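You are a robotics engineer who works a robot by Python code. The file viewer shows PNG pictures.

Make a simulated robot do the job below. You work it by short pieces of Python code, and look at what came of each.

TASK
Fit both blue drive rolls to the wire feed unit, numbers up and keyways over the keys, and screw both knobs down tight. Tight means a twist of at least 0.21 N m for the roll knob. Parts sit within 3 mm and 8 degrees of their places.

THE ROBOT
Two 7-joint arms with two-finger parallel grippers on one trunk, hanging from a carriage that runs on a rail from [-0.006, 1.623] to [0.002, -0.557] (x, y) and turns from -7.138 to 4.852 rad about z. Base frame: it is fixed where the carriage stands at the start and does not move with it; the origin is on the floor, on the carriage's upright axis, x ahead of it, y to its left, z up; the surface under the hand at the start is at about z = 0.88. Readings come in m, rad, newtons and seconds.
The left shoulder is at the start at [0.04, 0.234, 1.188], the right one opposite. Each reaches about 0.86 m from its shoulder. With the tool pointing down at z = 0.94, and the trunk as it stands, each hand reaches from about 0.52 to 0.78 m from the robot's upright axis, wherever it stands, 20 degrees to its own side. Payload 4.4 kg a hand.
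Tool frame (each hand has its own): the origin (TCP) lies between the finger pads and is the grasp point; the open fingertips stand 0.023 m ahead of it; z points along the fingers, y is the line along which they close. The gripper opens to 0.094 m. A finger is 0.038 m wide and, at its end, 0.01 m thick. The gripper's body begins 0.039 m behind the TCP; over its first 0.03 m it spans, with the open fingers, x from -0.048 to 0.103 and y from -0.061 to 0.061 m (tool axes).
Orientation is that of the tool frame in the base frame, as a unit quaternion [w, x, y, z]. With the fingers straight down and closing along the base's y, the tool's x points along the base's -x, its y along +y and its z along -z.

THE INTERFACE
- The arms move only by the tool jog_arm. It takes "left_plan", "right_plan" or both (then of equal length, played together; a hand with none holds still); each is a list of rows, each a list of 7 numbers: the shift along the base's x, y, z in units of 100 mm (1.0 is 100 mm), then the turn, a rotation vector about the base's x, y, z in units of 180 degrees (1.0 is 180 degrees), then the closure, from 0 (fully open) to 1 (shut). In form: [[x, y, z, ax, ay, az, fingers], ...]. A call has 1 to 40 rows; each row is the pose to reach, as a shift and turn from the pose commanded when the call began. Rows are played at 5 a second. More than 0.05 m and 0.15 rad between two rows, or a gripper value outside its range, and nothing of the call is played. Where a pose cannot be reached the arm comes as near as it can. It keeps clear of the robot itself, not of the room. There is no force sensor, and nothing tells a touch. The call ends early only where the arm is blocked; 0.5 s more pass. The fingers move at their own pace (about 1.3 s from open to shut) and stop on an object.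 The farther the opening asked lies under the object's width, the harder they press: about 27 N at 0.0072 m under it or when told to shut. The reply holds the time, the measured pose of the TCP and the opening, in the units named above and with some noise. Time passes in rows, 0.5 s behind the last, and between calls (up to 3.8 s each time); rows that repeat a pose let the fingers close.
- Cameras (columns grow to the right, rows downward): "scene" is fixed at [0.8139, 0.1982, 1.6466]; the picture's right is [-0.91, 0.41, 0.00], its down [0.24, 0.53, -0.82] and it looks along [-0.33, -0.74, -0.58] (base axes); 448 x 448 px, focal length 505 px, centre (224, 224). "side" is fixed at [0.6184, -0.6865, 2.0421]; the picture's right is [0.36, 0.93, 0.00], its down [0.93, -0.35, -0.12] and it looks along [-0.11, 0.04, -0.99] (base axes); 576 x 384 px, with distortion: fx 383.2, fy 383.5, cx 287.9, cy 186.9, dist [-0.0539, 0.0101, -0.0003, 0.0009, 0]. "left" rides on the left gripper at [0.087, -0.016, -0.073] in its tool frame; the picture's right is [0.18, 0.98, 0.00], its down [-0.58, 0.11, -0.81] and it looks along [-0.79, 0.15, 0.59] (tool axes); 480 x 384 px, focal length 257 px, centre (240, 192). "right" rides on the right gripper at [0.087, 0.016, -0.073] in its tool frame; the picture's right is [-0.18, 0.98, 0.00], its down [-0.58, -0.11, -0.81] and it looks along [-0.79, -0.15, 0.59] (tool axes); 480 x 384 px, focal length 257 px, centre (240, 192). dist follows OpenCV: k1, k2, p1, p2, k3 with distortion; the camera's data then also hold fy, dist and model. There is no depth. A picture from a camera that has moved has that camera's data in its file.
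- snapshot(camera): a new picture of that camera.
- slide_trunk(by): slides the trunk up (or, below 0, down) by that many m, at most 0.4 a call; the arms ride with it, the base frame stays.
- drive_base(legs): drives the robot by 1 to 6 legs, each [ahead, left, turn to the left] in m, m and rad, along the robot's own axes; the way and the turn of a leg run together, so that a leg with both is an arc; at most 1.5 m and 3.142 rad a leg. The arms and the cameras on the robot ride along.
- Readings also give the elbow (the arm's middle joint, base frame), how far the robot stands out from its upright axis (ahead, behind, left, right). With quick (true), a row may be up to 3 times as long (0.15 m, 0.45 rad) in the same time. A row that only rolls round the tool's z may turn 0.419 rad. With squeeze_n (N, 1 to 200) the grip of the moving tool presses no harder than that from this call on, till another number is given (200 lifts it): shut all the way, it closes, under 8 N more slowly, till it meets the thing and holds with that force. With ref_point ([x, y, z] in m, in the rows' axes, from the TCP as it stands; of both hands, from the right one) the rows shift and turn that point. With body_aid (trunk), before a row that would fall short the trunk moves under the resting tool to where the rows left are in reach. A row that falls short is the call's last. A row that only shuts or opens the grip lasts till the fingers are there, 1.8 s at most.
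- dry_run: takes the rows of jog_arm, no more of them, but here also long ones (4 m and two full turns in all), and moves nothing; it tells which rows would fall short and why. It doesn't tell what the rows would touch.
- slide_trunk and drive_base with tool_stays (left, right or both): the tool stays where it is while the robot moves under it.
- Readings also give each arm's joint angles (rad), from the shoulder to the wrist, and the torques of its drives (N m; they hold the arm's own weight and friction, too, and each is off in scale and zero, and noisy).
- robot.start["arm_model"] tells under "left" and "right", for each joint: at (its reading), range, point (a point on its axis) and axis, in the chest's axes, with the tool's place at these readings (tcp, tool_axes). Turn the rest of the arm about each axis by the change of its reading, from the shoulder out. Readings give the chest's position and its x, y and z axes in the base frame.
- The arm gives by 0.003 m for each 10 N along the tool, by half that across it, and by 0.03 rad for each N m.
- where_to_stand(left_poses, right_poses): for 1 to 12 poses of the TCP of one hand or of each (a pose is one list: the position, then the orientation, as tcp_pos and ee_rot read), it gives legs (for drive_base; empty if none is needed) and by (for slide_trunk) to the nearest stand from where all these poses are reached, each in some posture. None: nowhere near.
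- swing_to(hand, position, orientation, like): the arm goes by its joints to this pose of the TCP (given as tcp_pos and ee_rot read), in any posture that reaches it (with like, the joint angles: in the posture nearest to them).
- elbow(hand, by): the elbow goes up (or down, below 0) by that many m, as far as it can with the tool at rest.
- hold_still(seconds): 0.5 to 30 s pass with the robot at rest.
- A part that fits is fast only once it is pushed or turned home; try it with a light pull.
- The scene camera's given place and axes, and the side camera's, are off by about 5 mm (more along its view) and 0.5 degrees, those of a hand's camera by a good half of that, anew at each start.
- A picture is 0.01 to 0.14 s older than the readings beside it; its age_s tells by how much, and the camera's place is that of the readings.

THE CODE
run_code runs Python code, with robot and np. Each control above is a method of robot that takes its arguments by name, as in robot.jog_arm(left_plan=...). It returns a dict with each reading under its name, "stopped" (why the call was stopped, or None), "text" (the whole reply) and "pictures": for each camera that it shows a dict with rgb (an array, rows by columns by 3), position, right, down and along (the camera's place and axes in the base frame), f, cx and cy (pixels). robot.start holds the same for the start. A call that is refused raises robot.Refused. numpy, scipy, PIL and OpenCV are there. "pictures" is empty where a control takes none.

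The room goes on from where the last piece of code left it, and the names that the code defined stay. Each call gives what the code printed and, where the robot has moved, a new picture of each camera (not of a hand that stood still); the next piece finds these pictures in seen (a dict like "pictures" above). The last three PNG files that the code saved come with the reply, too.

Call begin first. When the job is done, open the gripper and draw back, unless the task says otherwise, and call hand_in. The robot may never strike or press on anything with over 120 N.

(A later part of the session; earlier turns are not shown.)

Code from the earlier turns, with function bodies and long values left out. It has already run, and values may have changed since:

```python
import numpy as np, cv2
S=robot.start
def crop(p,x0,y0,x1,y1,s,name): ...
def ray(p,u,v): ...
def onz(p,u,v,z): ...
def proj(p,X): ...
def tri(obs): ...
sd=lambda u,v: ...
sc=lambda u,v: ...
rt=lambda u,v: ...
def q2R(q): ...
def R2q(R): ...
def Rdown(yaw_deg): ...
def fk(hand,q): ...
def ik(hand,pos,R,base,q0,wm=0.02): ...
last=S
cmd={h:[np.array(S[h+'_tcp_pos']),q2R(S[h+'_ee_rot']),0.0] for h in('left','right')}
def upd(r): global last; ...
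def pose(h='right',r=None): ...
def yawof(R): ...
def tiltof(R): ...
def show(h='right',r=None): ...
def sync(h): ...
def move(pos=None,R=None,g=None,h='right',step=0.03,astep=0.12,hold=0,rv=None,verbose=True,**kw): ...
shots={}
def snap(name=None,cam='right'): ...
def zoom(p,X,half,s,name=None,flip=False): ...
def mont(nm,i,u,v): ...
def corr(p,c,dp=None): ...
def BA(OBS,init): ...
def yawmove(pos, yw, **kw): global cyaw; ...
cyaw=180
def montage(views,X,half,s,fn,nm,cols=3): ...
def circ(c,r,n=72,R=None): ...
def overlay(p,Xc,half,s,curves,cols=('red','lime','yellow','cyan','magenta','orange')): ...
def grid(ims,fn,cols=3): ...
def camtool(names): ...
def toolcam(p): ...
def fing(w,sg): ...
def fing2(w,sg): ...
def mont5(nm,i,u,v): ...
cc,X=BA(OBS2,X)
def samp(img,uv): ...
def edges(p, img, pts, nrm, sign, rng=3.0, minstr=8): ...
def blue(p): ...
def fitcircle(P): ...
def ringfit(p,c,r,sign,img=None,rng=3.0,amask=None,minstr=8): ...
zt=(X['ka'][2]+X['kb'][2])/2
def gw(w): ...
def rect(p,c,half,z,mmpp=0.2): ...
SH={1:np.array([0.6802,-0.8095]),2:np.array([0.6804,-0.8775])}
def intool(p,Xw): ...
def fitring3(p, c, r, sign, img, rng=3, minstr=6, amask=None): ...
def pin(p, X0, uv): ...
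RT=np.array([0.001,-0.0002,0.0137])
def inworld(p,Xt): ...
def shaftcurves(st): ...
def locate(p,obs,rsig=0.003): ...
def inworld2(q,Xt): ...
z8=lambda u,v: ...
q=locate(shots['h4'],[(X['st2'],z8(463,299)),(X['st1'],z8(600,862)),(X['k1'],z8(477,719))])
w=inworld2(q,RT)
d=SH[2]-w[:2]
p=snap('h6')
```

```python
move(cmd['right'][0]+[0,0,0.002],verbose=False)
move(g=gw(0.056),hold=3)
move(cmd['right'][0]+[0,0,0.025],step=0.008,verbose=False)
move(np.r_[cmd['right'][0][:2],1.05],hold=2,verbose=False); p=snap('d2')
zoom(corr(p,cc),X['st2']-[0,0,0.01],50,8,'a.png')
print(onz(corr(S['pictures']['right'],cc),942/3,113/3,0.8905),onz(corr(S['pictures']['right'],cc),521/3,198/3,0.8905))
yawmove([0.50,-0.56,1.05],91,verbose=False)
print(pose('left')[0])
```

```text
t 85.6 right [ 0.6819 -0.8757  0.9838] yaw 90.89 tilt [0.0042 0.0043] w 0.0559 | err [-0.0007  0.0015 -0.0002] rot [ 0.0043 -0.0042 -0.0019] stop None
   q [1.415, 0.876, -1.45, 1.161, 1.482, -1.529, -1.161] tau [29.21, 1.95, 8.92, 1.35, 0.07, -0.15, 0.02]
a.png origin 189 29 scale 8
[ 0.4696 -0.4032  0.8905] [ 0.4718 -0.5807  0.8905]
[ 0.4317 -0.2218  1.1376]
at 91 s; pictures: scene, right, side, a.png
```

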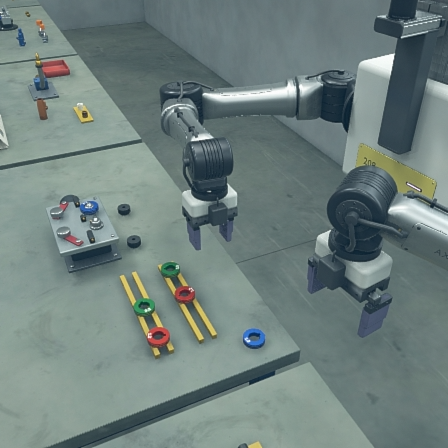

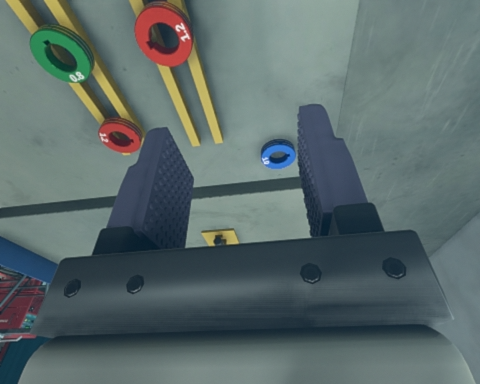

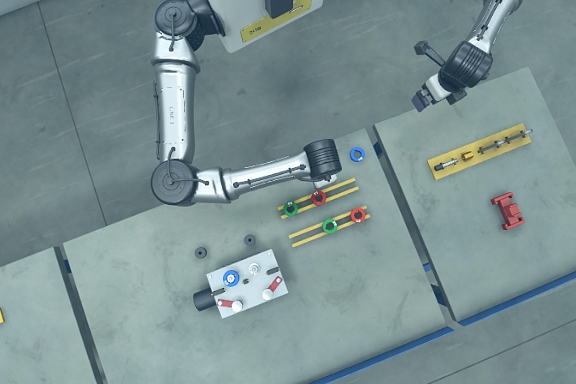

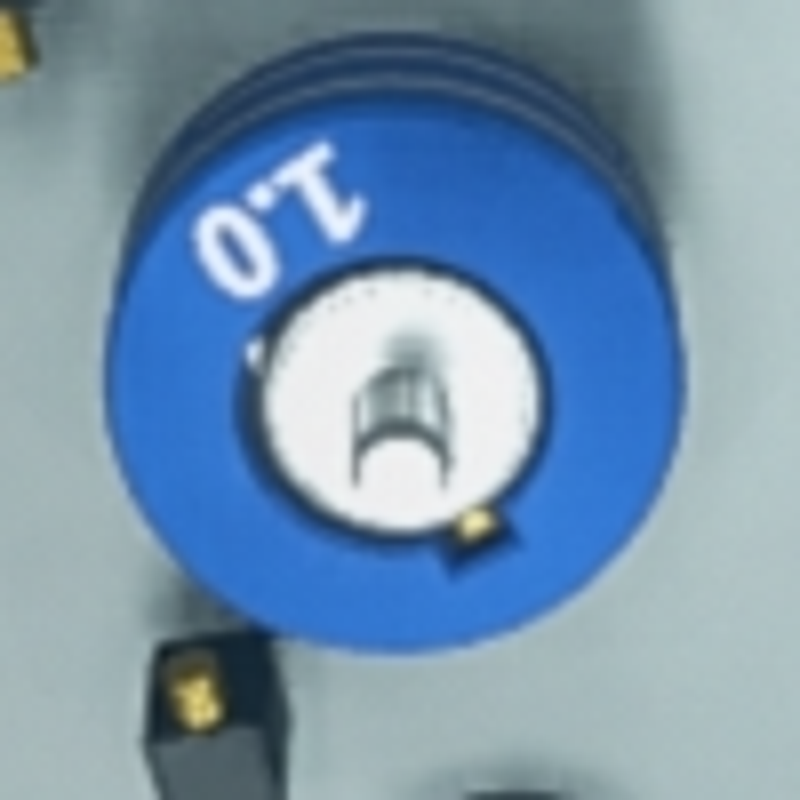

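```python
move(cmd['left'][0]+[-0.02,0.13,0.0],h='left',step=0.04)
yawmove([0.473,-0.404,1.02],110,verbose=False)
yawmove([0.473,-0.404,0.945],135,step=0.02,hold=3,g=gw(0.06)); p=snap('a0')
c,r,e=ringfit(corr(p,cc),np.array([0.473,-0.404,zt]),0.022,-1,rng=8); c,r,e=ringfit(corr(p,cc),c,0.022,-1); print(c,r,e,intool(p,c))
zoom(corr(p,cc),c,50,8,'a.png');
```

```text
t 92.1 left [ 0.4124 -0.09    1.1384] yaw 8.38 tilt [ 0.0001 -0.002 ] w 0.0941 | err [-0.0008  0.002   0.0003] rot [-0.002  -0.0001  0.    ] stop None
   q [1.625, 1.154, -1.33, 1.88, 1.684, -1.838, 0.742] tau [14.33, 0.11, 9.17, 0.75, -0.05, -0.39, -0.1]
t 95.1 right [ 0.4717 -0.4035  0.9429] yaw 134.82 tilt [-0.0008 -0.0018] w 0.06 | err [-0.0013  0.0005 -0.0021] rot [-0.0018  0.0008 -0.0031] stop None
   q [1.401, 0.154, -1.613, 1.58, 1.403, -1.506, -0.771] tau [29.88, -0.96, 9.84, 1.95, 0.06, -0.14, 0.11]
[ 0.4738 -0.403   0.8905] 0.02165752669424967 0.0002337622496019487 [ 0.0017 -0.0012  0.0529]
a.png origin 185 58 scale 8
at 95 s; pictures: scene, right, left, side, a.png
```

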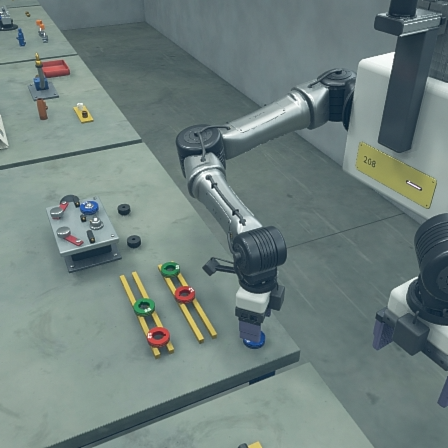

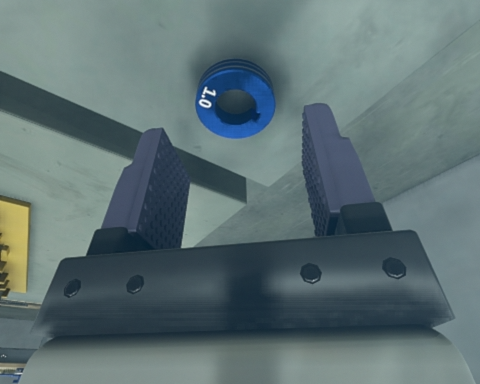

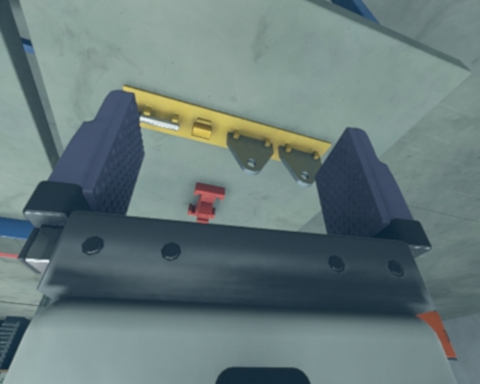

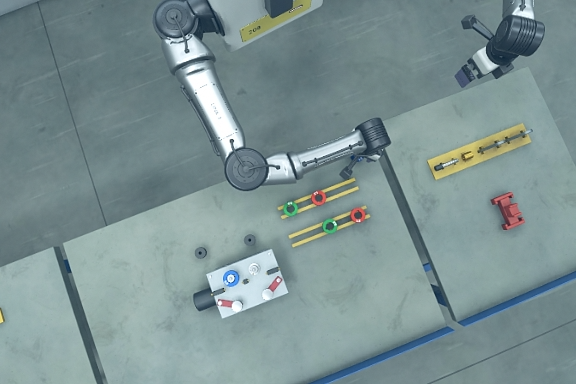

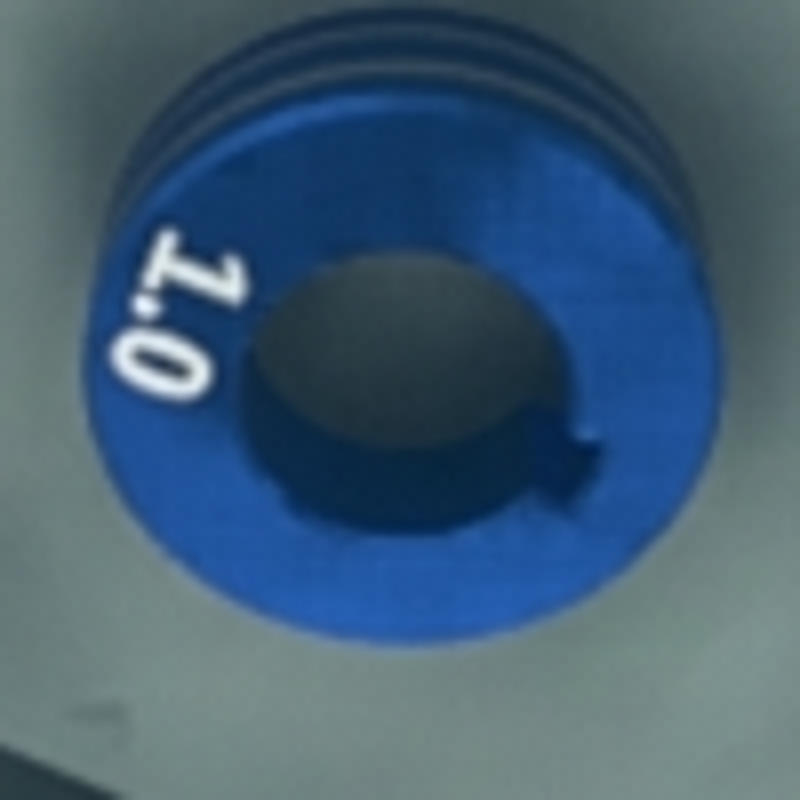

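```python
def numdir(p,c):
    a=np.radians(np.arange(0,360,0.5));rr=np.arange(0.0135,0.0205,0.00025)
    A,Rr=np.meshgrid(a,rr);P=np.c_[c[0]+(Rr*np.cos(A)).ravel(),c[1]+(Rr*np.sin(A)).ravel(),np.full(A.size,c[2])]
    v=samp(p['rgb'][...,0].astype(float),proj(p,P)); w=np.clip(v-110,0,60)
    return np.degrees(np.angle((w*np.exp(1j*A.ravel())).sum()))
for n in('b0','b1','b2','b3','b5','b6','b7'):
    p=corr(shots[n],cc);cb,_,_=ringfit(p,np.array([0.4755,-0.5815,zt]),0.022,-1,rng=5); print(n,round(numdir(p,cb)+180,1),end='; ')
p=corr(shots['a0'],cc); print('\nA num+180',numdir(p,c)+180)
km=(onz(p,185+606/8,58+440/8,zt)+onz(p,185+572/8,58+512/8,zt))/2-c; print('A notch',np.degrees(np.arctan2(km[1],km[0]))%360)
cA=c
```

```text
b0 112.5; b1 112.5; b2 108.0; b3 111.6; b5 111.0; b6 112.5; b7 112.9; 
A num+180 193.25897791341632
A notch 189.18398526304534
at 95 s; pictures: none, as the robot has not moved
```

```python
def center_err(p,c):
    v=intool(p,c); return Rdown(cyaw).apply([v[0],v[1],0])
d=center_err(shots['a0'],cA)
yawmove(np.r_[cmd['right'][0][:2]+d[:2],0.915],135,step=0.01,hold=2); p=snap('a1')
c,r,e=ringfit(corr(p,cc),cA,0.022,-1,rng=5); print(c,r,e,intool(p,c)); d=center_err(p,c)
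assert np.abs(d).max()<0.004
yawmove(np.r_[cmd['right'][0][:2]+d[:2]*0.7,0.904],135,step=0.005,hold=2); p=snap('a2')
c,r,e=ringfit(corr(p,cc),cA,0.022,-1,rng=5); print(c,r,e,intool(p,c))
move(g=gw(0.046),hold=1,verbose=False)
move(g=1.0,hold=4); p=snap('a3')
zoom(p,[235,150],60,8,'a.png');
```

```text
t 96.4 right [ 0.474  -0.4032  0.9154] yaw 134.82 tilt [-0.0008 -0.0018] w 0.06 | err [-0.0011  0.0011  0.0004] rot [-0.0018  0.0008 -0.0031] stop None
   q [1.36, 0.147, -1.637, 1.546, 1.363, -1.471, -0.789] tau [29.92, -1.05, 9.62, 2.11, 0.03, -0.18, 0.04]
[ 0.4735 -0.4015  0.8905] 0.022087572536644014 0.0002185556840452567 [-0.0009 -0.0002  0.0251]
t 97.5 right [ 0.4756 -0.4025  0.9042] yaw 134.82 tilt [-0.0008 -0.0018] w 0.06 | err [0.0009 0.0013 0.0002] rot [-0.0018  0.0008 -0.0031] stop None
   q [1.342, 0.141, -1.646, 1.531, 1.349, -1.457, -0.796] tau [29.1, -1.72, 9.4, 1.95, 0.01, -0.07, 0.05]
[ 0.4741 -0.4027  0.8905] 0.02185816488823483 0.00016778281792676278 [0.0006 0.0012 0.0131]
t 100.1 right [ 0.4756 -0.4024  0.9042] yaw 134.82 tilt [-0.0008 -0.0018] w 0.0433 | err [0.0009 0.0014 0.0002] rot [-0.0018  0.0008 -0.0031] stop None
   q [1.342, 0.141, -1.646, 1.531, 1.349, -1.457, -0.796] tau [29.11, -1.39, 9.56, 2.25, 0.12, -0.12, 0.02]
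a.png origin 175 90 scale 8
at 100 s; pictures: scene, right, side, a.png
```

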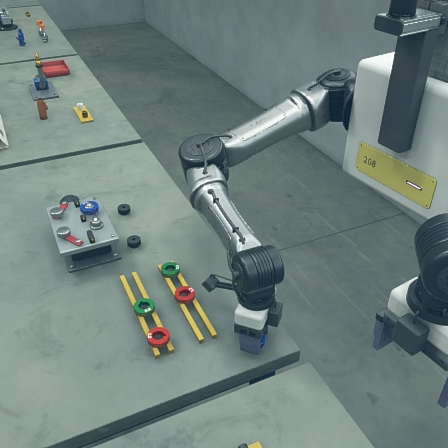

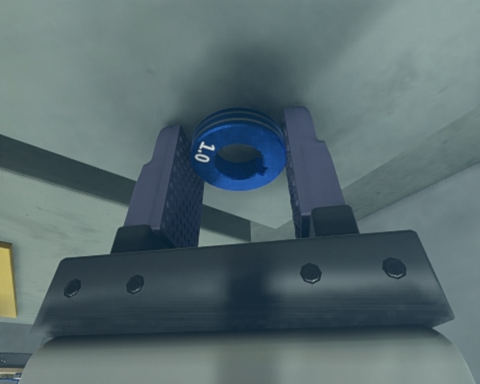

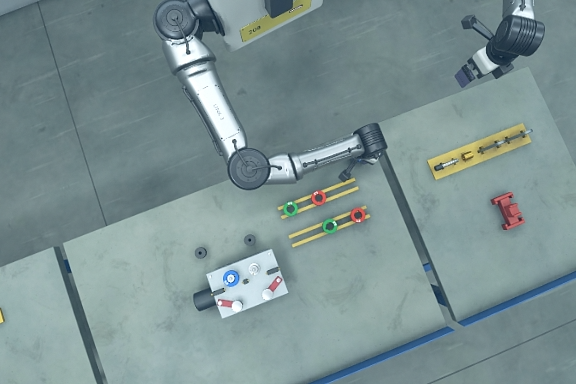

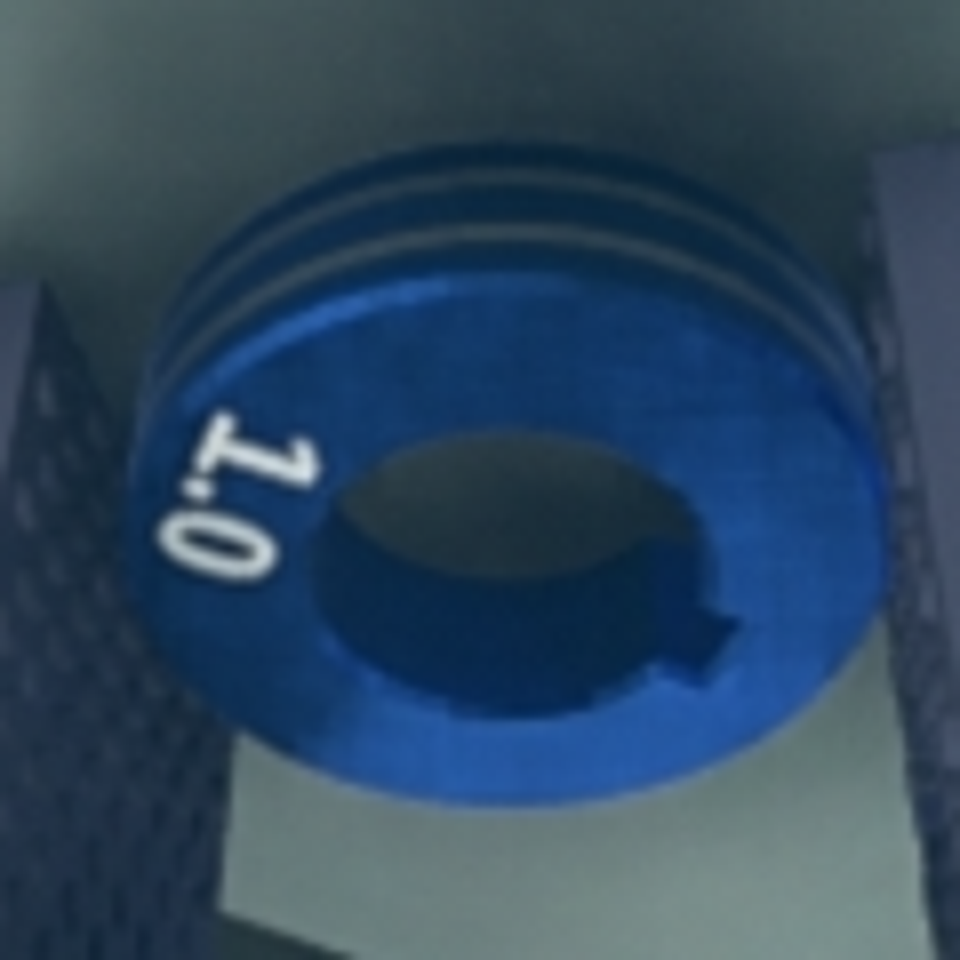

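```python
yawmove(np.r_[cmd['right'][0][:2],0.93],135,step=0.01,verbose=False)
yawmove(np.r_[cmd['right'][0][:2],1.05],135,verbose=False)
yawmove([0.60,-0.68,1.05],20,verbose=False)
yawmove([0.6802,-0.8095,1.05],-90,hold=3); p=snap('g0')
for n in('a3','g0'):
    p=toolcam(shots[n]); c,r,e=ringfit(p,np.array([0.0008,0.0,0.0133]),0.022,-1,minstr=5); print(n,c,r,e,'numdir tool',numdir(p,c)+180)
for n in('b8','h1'):
    p=toolcam(shots[n]); c,r,e=ringfit(p,np.array([0.0008,0.0,0.0137]),0.022,-1,minstr=5); print(n,c,r,e,'numdir tool',numdir(p,c)+180)
p=toolcam(shots['a3']); c,r,e=ringfit(p,np.array([0.0008,0.0,0.0133]),0.022,-1,minstr=5)
km=(onz(p,175+742/8,90+620/8,0.0133)+onz(p,175+705/8,90+690/8,0.0133))/2-c
print('keyway in tool',np.degrees(np.arctan2(km[1],km[0])),'world',np.degrees(np.arctan2(*Rdown(-90).apply(km)[[1,0]])))
RT=c
overlay(corr(shots['g0'],cc),X['st1']-[0,0,0.005],60,7,shaftcurves(X['st1'])+[X['k1'][None]]).save('a.png')
zoom(shots['g0'],[235,150],60,8,'b.png');
```

```text
t 110.0 right [ 0.6805 -0.8098  1.0489] yaw -90.16 tilt [-0.0028  0.0028] w 0.0433 | err [ 0.0003 -0.0003 -0.0011] rot [ 0.0028  0.0028 -0.0028] stop None
   q [1.513, 0.801, -1.422, 1.237, 1.499, -1.66, 2.15] tau [31.54, 0.58, 9.28, 1.2, 0.13, -0.05, 0.0]
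a3 [0.0003 0.0001 0.0133] 0.02205465868475615 0.00015170097542672838 numdir tool 123.57261369953893
g0 [0.0005 0.0006 0.0133] 0.021844008322501565 0.00030548802110232087 numdir tool 125.93405845591636
b8 [ 0.0009 -0.0001  0.0137] 0.02213100121543146 0.00011991744876295105 numdir tool 157.68653441041064
h1 [ 0.0013 -0.0003  0.0137] 0.02180153440535106 0.00032975925348477896 numdir tool 158.1932129638031
keyway in tool 127.24515202159321 world -37.245152021593206
b.png origin 175 90 scale 8
at 110 s; pictures: scene, right, side, a.png, b.png
```

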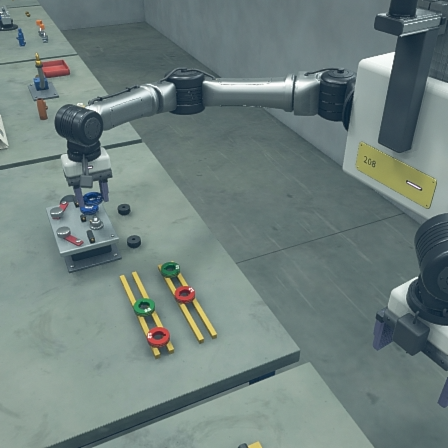

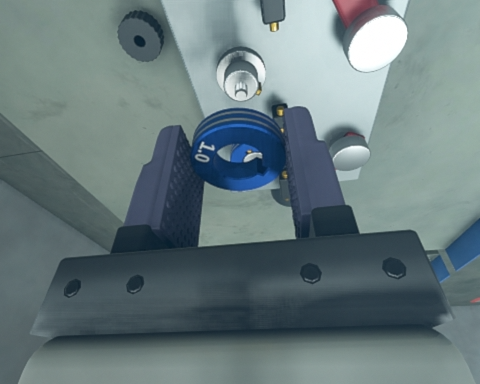

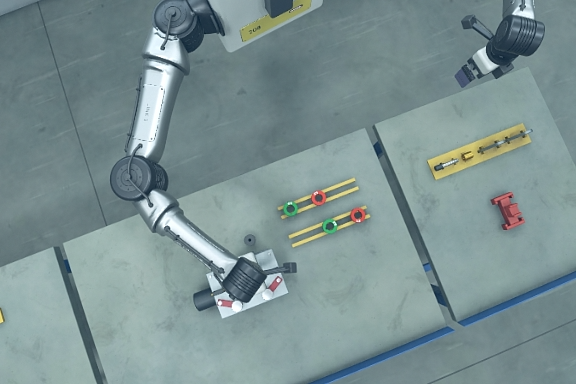

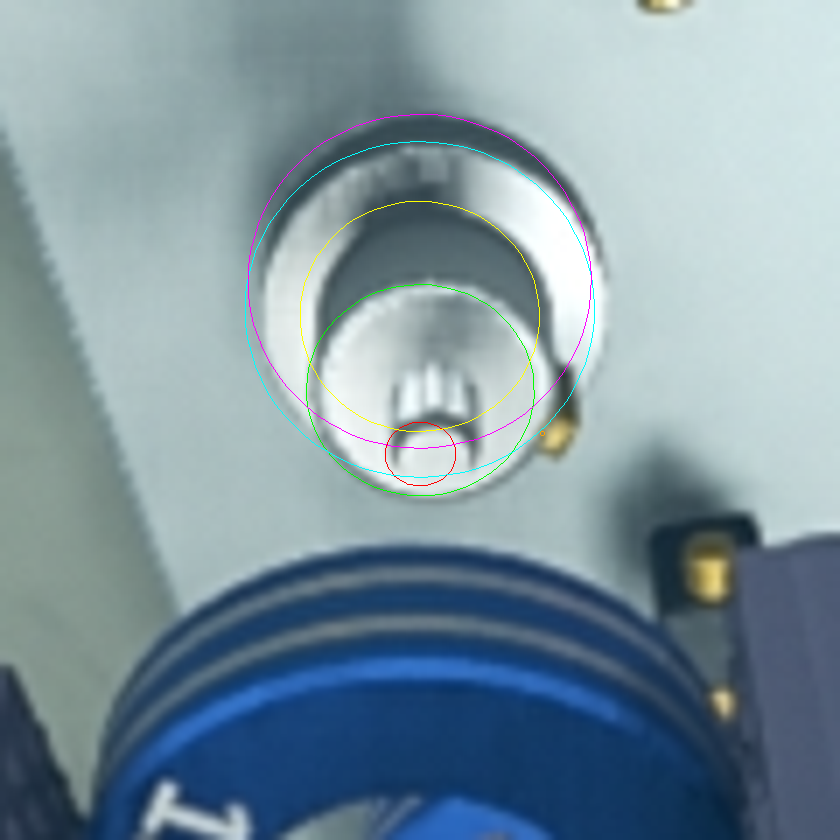

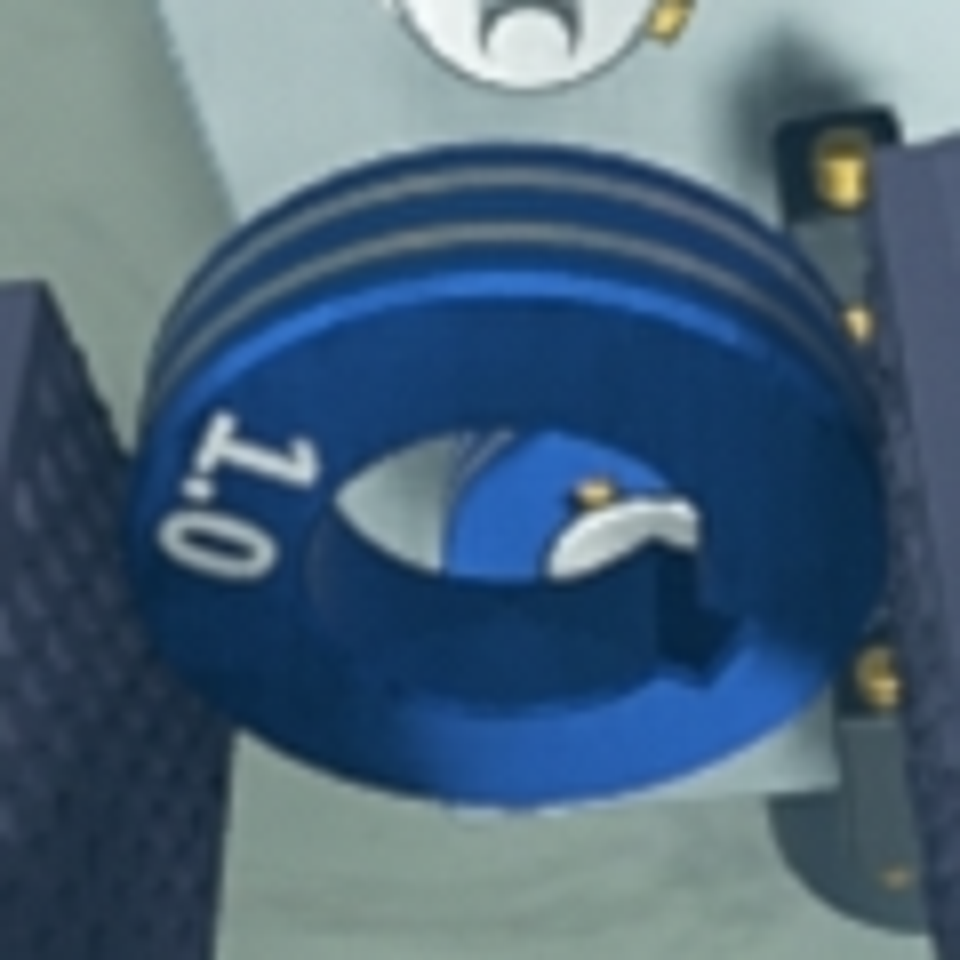

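```python
_,x0,y0=zoom(corr(shots['g0'],cc),X['st1']-[0,0,0.005],60,7)
q=locate(shots['g0'],[(X['st1'],np.array([x0+434/7,y0+454/7])),(X['k1'],np.array([x0+555/7,y0+437/7]))])
w=inworld2(q,RT);d=SH[1]-w[:2];print(w,d)
yawmove(np.r_[cmd['right'][0][:2]+d,1.02],-88,step=0.01,hold=1)
yawmove(np.r_[cmd['right'][0][:2],1.0005],-88,step=0.004,hold=3); p=snap('g1')
zoom(p,[240,175],60,8,'a.png');
```

```text
shift mm [-0.9  0.2  0. ] rot [ 0.0008  0.0012 -0.0003] res [-0.06  0.26  0.01 -0.28]
[ 0.6789 -0.8079  1.0365] [ 0.0013 -0.0016]
t 111.2 right [ 0.6805 -0.8103  1.0196] yaw -88.05 tilt [-0.0028 -0.0029] w 0.0433 | err [-0.001   0.0008 -0.0004] rot [-0.0029  0.0028 -0.001 ] stop None
   q [1.464, 0.803, -1.426, 1.234, 1.477, -1.611, 2.11] tau [30.58, 0.3, 10.11, 1.23, 0.23, -0.12, 0.02]
t 112.8 right [ 0.6809 -0.8102  1.0003] yaw -88.06 tilt [ 0.     -0.0028] w 0.0433 | err [-0.0006  0.0009 -0.0002] rot [-0.0028 -0.     -0.001 ] stop None
   q [1.466, 0.799, -1.477, 1.227, 1.494, -1.566, 2.108] tau [31.54, 1.28, 9.67, 1.46, 0.08, -0.15, 0.04]
a.png origin 180 115 scale 8
at 113 s; pictures: scene, right, side, a.png
```

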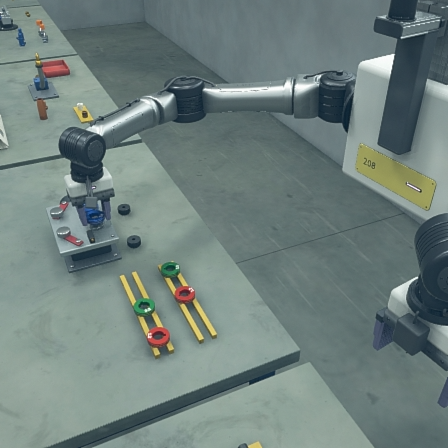

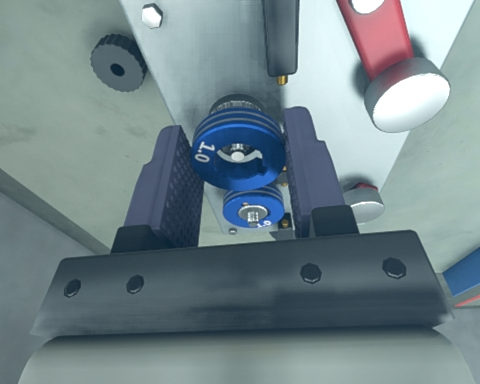

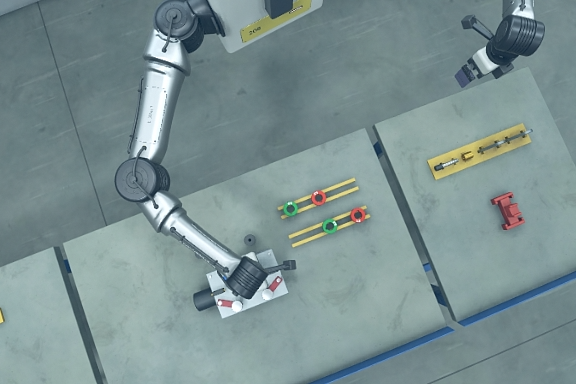

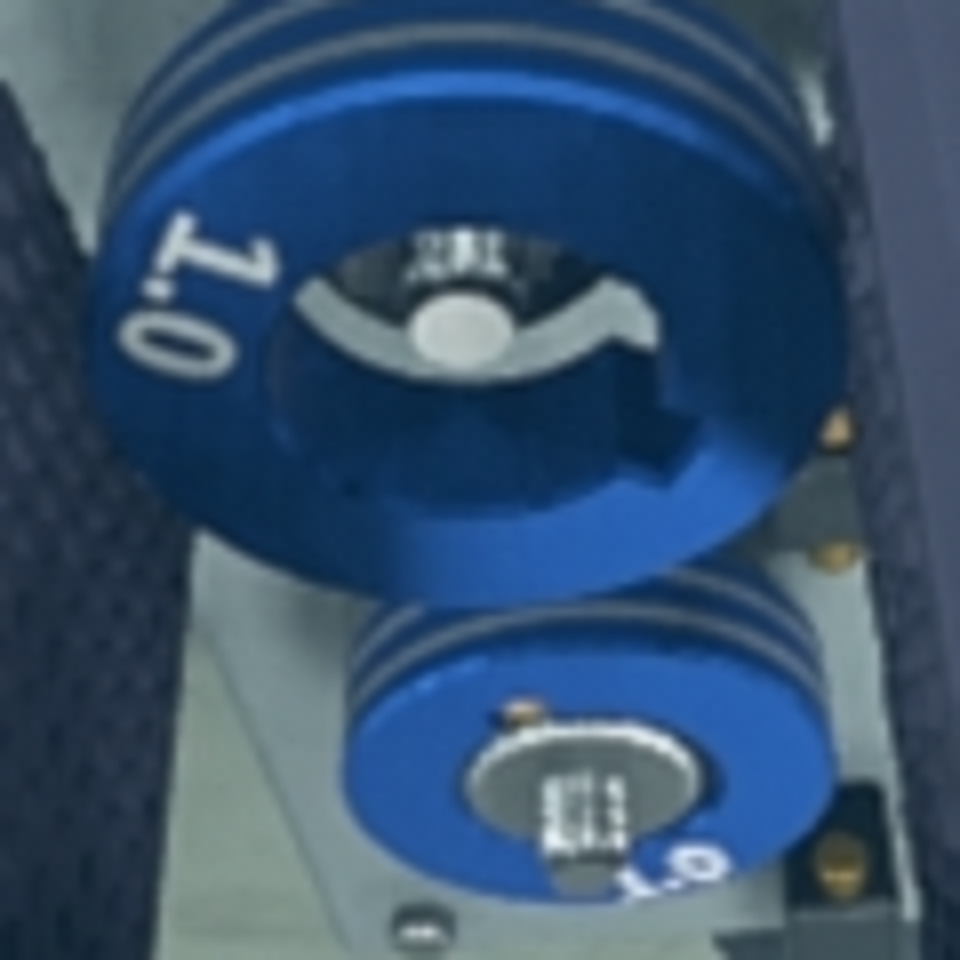

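```python
q=locate(shots['g1'],[(X['st1'],z8(462,332)),(X['st2'],z8(586,878)),(X['k2'],z8(523,712))])
w=inworld2(q,RT);d=SH[1]-w[:2];print(w,d,'tcp',inworld2(q,[0,0,0]))
```

```text
shift mm [-0.3  1.2 -1.1] rot [ 0.0028  0.0002 -0.001 ] res [ 0.05  0.05  0.18  0.37 -0.28 -0.54]
[ 0.6807 -0.8078  0.9862] [-0.0005 -0.0017] tcp [ 0.6806 -0.8081  0.9995]
at 113 s; pictures: none, as the robot has not moved
```

```python
move(cmd['right'][0]+[-0.0003,-0.0015,0],hold=3); p=snap('g2')
zoom(p,[240,175],60,8,'a.png');
```

```text
t 113.7 right [ 0.6806 -0.8113  1.0005] yaw -88.06 tilt [ 0.     -0.0028] w 0.0433 | err [-0.0006  0.0013  0.    ] rot [-0.0028 -0.     -0.001 ] stop None
   q [1.466, 0.805, -1.475, 1.232, 1.494, -1.566, 2.108] tau [30.64, 0.56, 9.38, 1.01, 0.1, -0.08, 0.03]
a.png origin 180 115 scale 8
at 114 s; pictures: scene, side, a.png
```

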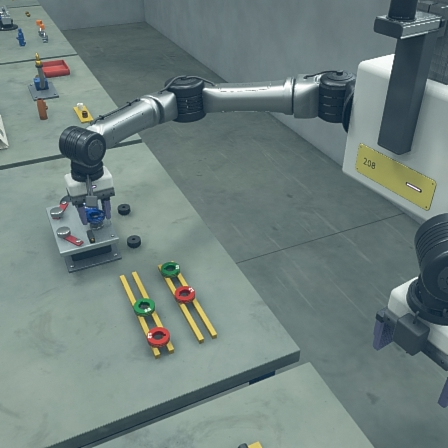

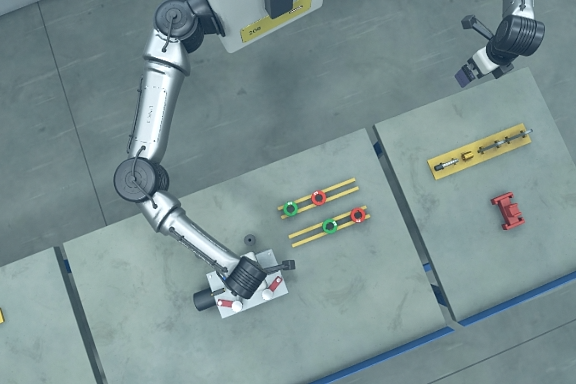

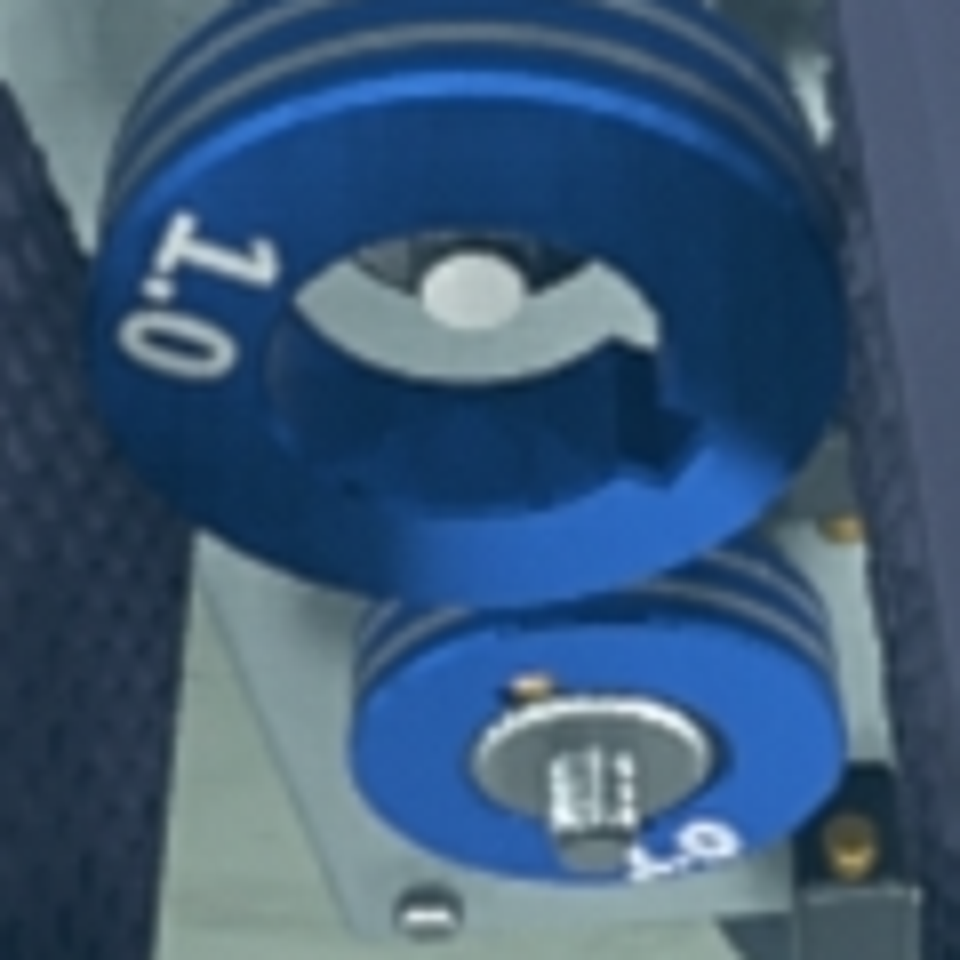

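```python
q=locate(shots['g2'],[(X['st1'],z8(472,292)),(X['st2'],z8(595,853)),(X['k2'],z8(532,686))])
w=inworld2(q,RT);d=SH[1]-w[:2];print(w,d,'tcp',inworld2(q,[0,0,0]))
if np.abs(d).max()<0.0009:
    t0=last['right_joint torques'][0]
    for i in range(3):
        move(cmd['right'][0]+[0,0,-0.0025],step=0.00125,hold=1)
        if last['right_joint torques'][0]<t0-4.5: break
    p=snap('g3'); zoom(p,[240,175],60,8,'a.png');
```

```text
shift mm [0.6 0.  0.5] rot [-0.0003 -0.0001 -0.0016] res [ 0.2   0.05  0.14  0.45 -0.4  -0.5 ]
[ 0.6796 -0.81    0.9872] [0.0006 0.0005] tcp [ 0.6795 -0.8103  1.0005]
t 114.4 right [ 0.6793 -0.8103  0.998 ] yaw -88.06 tilt [ 0.     -0.0028] w 0.0433 | err [-0.0019  0.0023  0.    ] rot [-0.0028 -0.     -0.001 ] stop None
   q [1.463, 0.805, -1.475, 1.232, 1.492, -1.562, 2.108] tau [30.95, 0.6, 9.51, 1.15, 0.1, -0.1, 0.03]
t 115.1 right [ 0.6806 -0.8113  0.9953] yaw -88.06 tilt [ 0.     -0.0028] w 0.0433 | err [-0.0006  0.0013 -0.0002] rot [-0.0028 -0.     -0.001 ] stop None
   q [1.457, 0.805, -1.475, 1.232, 1.491, -1.557, 2.108] tau [30.42, 0.62, 9.41, 1.26, 0.08, -0.07, 0.06]
t 115.8 right [ 0.6796 -0.8095  0.9932] yaw -88.06 tilt [0. 0.] w 0.0433 | err [-0.0016  0.0031  0.0002] rot [-0.     0.    -0.001] stop None
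   q [1.454, 0.805, -1.475, 1.229, 1.489, -1.553, 2.105] tau [30.05, 1.52, 9.49, 0.43, -0.15, -0.27, -0.01]
a.png origin 180 115 scale 8
at 116 s; pictures: scene, right, side, a.png
```

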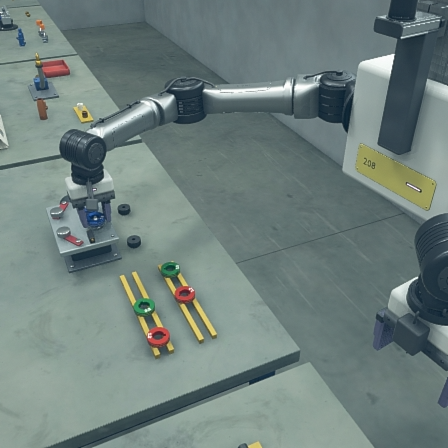

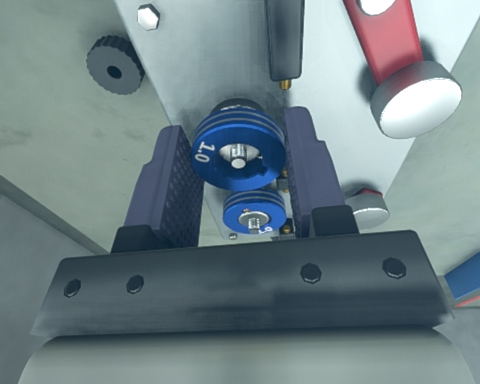

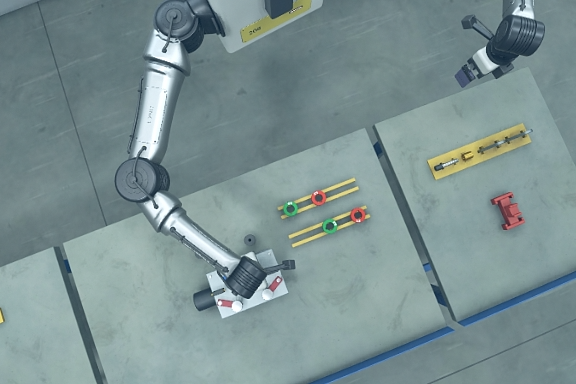

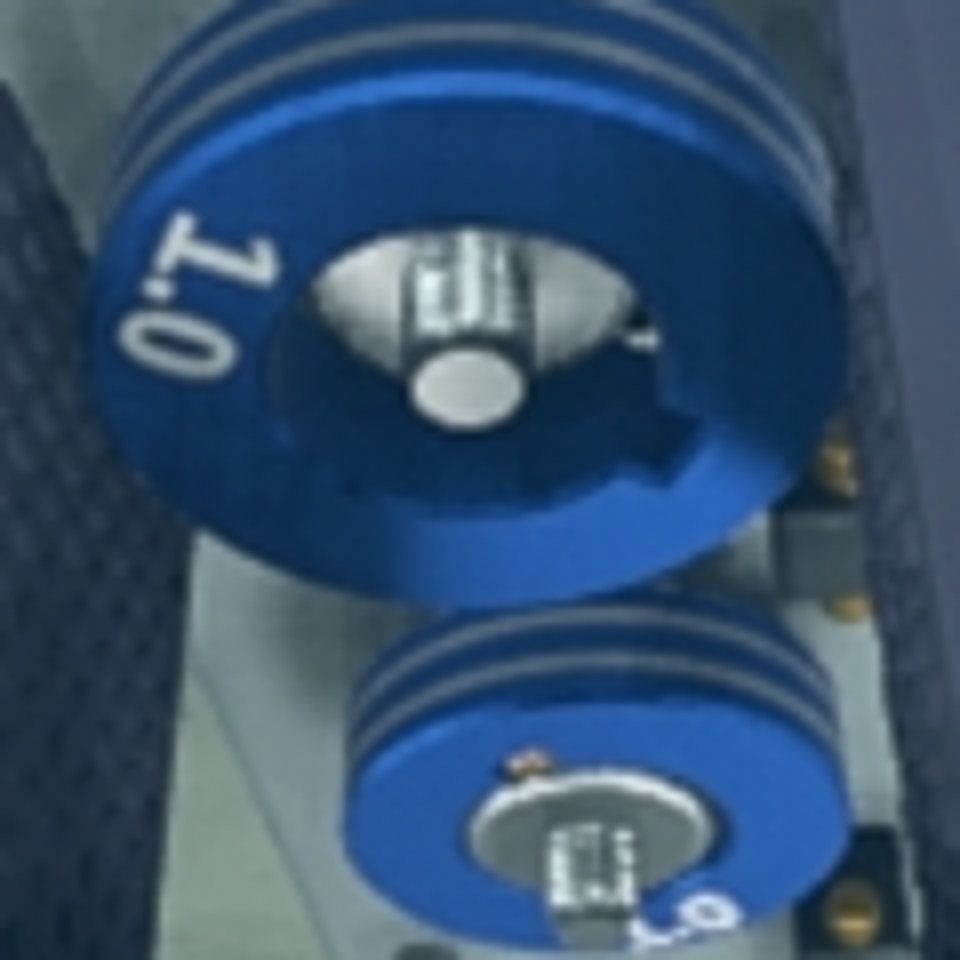

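```python
move(cmd['right'][0]+[0.0003,0.0003,-0.002],step=0.001,hold=1)
for i in range(7):
    if last['right_joint torques'][0]<26.0: break
    move(cmd['right'][0]+[0,0,-0.002 if i<2 else -0.0015],step=0.001,hold=1)
p=snap('g4'); zoom(p,[240,175],60,8,'a.png');
```

```text
t 116.7 right [ 0.6806 -0.8109  0.9918] yaw -88.06 tilt [0. 0.] w 0.0433 | err [-0.0009  0.0014  0.0008] rot [-0.     0.    -0.001] stop None
   q [1.452, 0.801, -1.475, 1.225, 1.489, -1.552, 2.103] tau [29.89, 2.22, 9.2, 0.75, -0.19, -0.14, 0.05]
t 117.4 right [ 0.6807 -0.8127  0.9899] yaw -88.06 tilt [0. 0.] w 0.0433 | err [-0.0008 -0.0004  0.0009] rot [-0.     0.    -0.001] stop None
   q [1.449, 0.803, -1.475, 1.229, 1.487, -1.548, 2.105] tau [29.8, 2.71, 8.9, 0.72, -0.18, -0.37, 0.01]
t 118.1 right [ 0.6816 -0.8101  0.988 ] yaw -88.05 tilt [-0.0028 -0.0029] w 0.0433 | err [0.0001 0.0022 0.001 ] rot [-0.0029  0.0028 -0.001 ] stop None
   q [1.445, 0.801, -1.475, 1.227, 1.485, -1.545, 2.107] tau [30.36, 1.26, 9.37, 0.95, 0.01, -0.14, 0.09]
t 118.8 right [ 0.6803 -0.8113  0.9859] yaw -88.05 tilt [-0.0028 -0.0029] w 0.0433 | err [-0.0012  0.001   0.0004] rot [-0.0029  0.0028 -0.001 ] stop None
   q [1.442, 0.799, -1.475, 1.223, 1.484, -1.543, 2.105] tau [30.72, 1.72, 9.74, 1.36, 0.12, -0.08, 0.03]
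t 119.5 right [ 0.6804 -0.8113  0.9856] yaw -88.06 tilt [0. 0.] w 0.0433 | err [-0.0011  0.001   0.0016] rot [-0.     0.    -0.001] stop None
   q [1.44, 0.801, -1.475, 1.225, 1.484, -1.541, 2.105] tau [28.84, 0.95, 8.6, 0.83, 0.02, -0.12, 0.06]
t 120.2 right [ 0.6804 -0.8113  0.9856] yaw -88.06 tilt [0. 0.] w 0.0433 | err [-0.0011  0.001   0.0031] rot [-0.     0.    -0.001] stop None
   q [1.44, 0.801, -1.475, 1.225, 1.484, -1.541, 2.105] tau [27.08, 1.19, 7.54, 0.6, -0.11, 0.12, 0.04]
t 120.9 right [ 0.6805 -0.8113  0.9856] yaw -88.06 tilt [0. 0.] w 0.0433 | err [-0.001   0.001   0.0046] rot [-0.     0.    -0.001] stop None
   q [1.44, 0.801, -1.473, 1.225, 1.484, -1.541, 2.105] tau [25.71, 0.98, 7.16, 0.16, -0.12, 0.18, 0.04]
a.png origin 180 115 scale 8
at 121 s; pictures: scene, right, side, a.png
```

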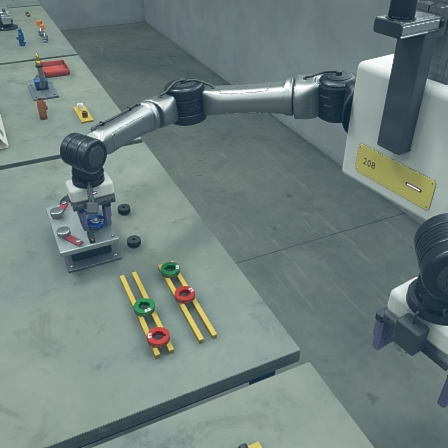

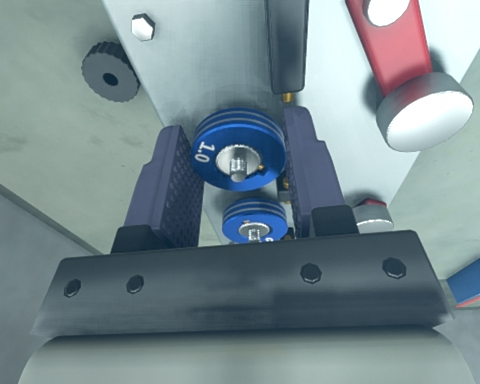

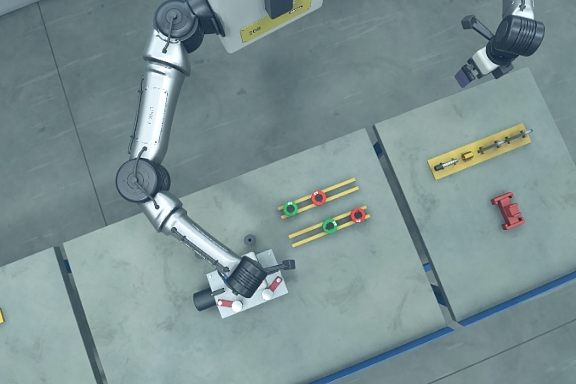

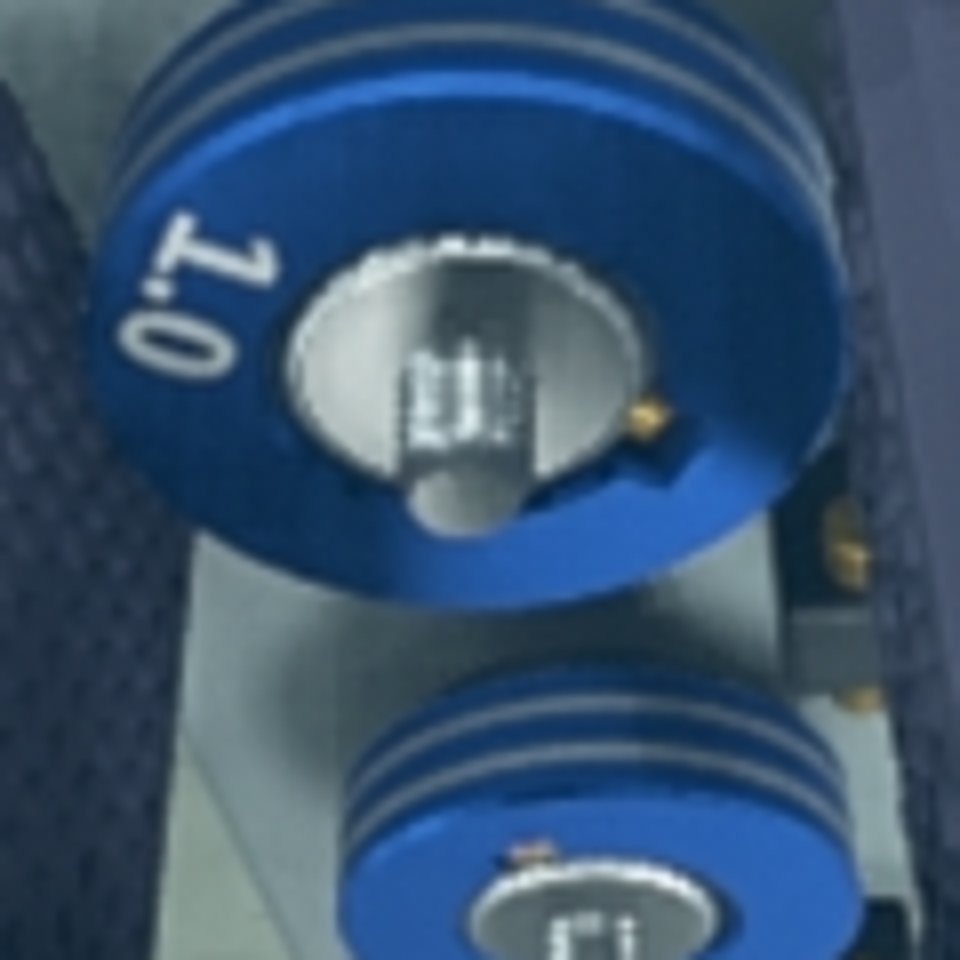

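```python
move(cmd['right'][0]+[0,0,0.003],verbose=False)
move(g=gw(0.056),hold=3)
move(cmd['right'][0]+[0,0,0.025],step=0.008,verbose=False)
move(np.r_[cmd['right'][0][:2],1.04],verbose=False)
yawmove([0.68,-0.8435,1.04],0,g=gw(0.07),hold=3,verbose=False); p=snap('d3')
zoom(corr(p,cc),[0.68,-0.8435,0.97],110,5,'a.png')
K={}
K[1]=tri([(corr(shots['g4'],cc),108.5,78),(corr(shots['g0'],cc),140,41)]); print(K[1])
K[2]=tri([(corr(shots['u1'],cc),103,111),(corr(shots['u2'],cc),230,165)]); print(K[2])
print(onz(corr(shots['g4'],cc),110,78,0.8945),onz(corr(shots['u1'],cc),103,111,0.8945),onz(corr(shots['h6'],cc),350,145,0.8945))
```

```text
t 122.9 right [ 0.6802 -0.8109  0.9841] yaw -88.06 tilt [0. 0.] w 0.0566 | err [-0.0013  0.0014  0.0001] rot [-0.     0.    -0.001] stop None
   q [1.438, 0.799, -1.473, 1.223, 1.484, -1.541, 2.103] tau [30.45, 1.09, 9.15, 1.0, 0.12, -0.06, 0.04]
a.png origin 125 -16 scale 5
(array([ 0.6061, -0.7951,  0.9097]), [np.float64(0.0008367059980282608), np.float64(0.0008367059980283093)])
(array([ 0.5825, -0.9513,  0.892 ]), [np.float64(0.0014768775637995831), np.float64(0.0014768775637994363)])
[ 0.5973 -0.8019  0.8945] [ 0.5828 -0.951   0.8945] [ 0.5997 -0.7994  0.8945]
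at 128 s; pictures: scene, right, side, a.png
```

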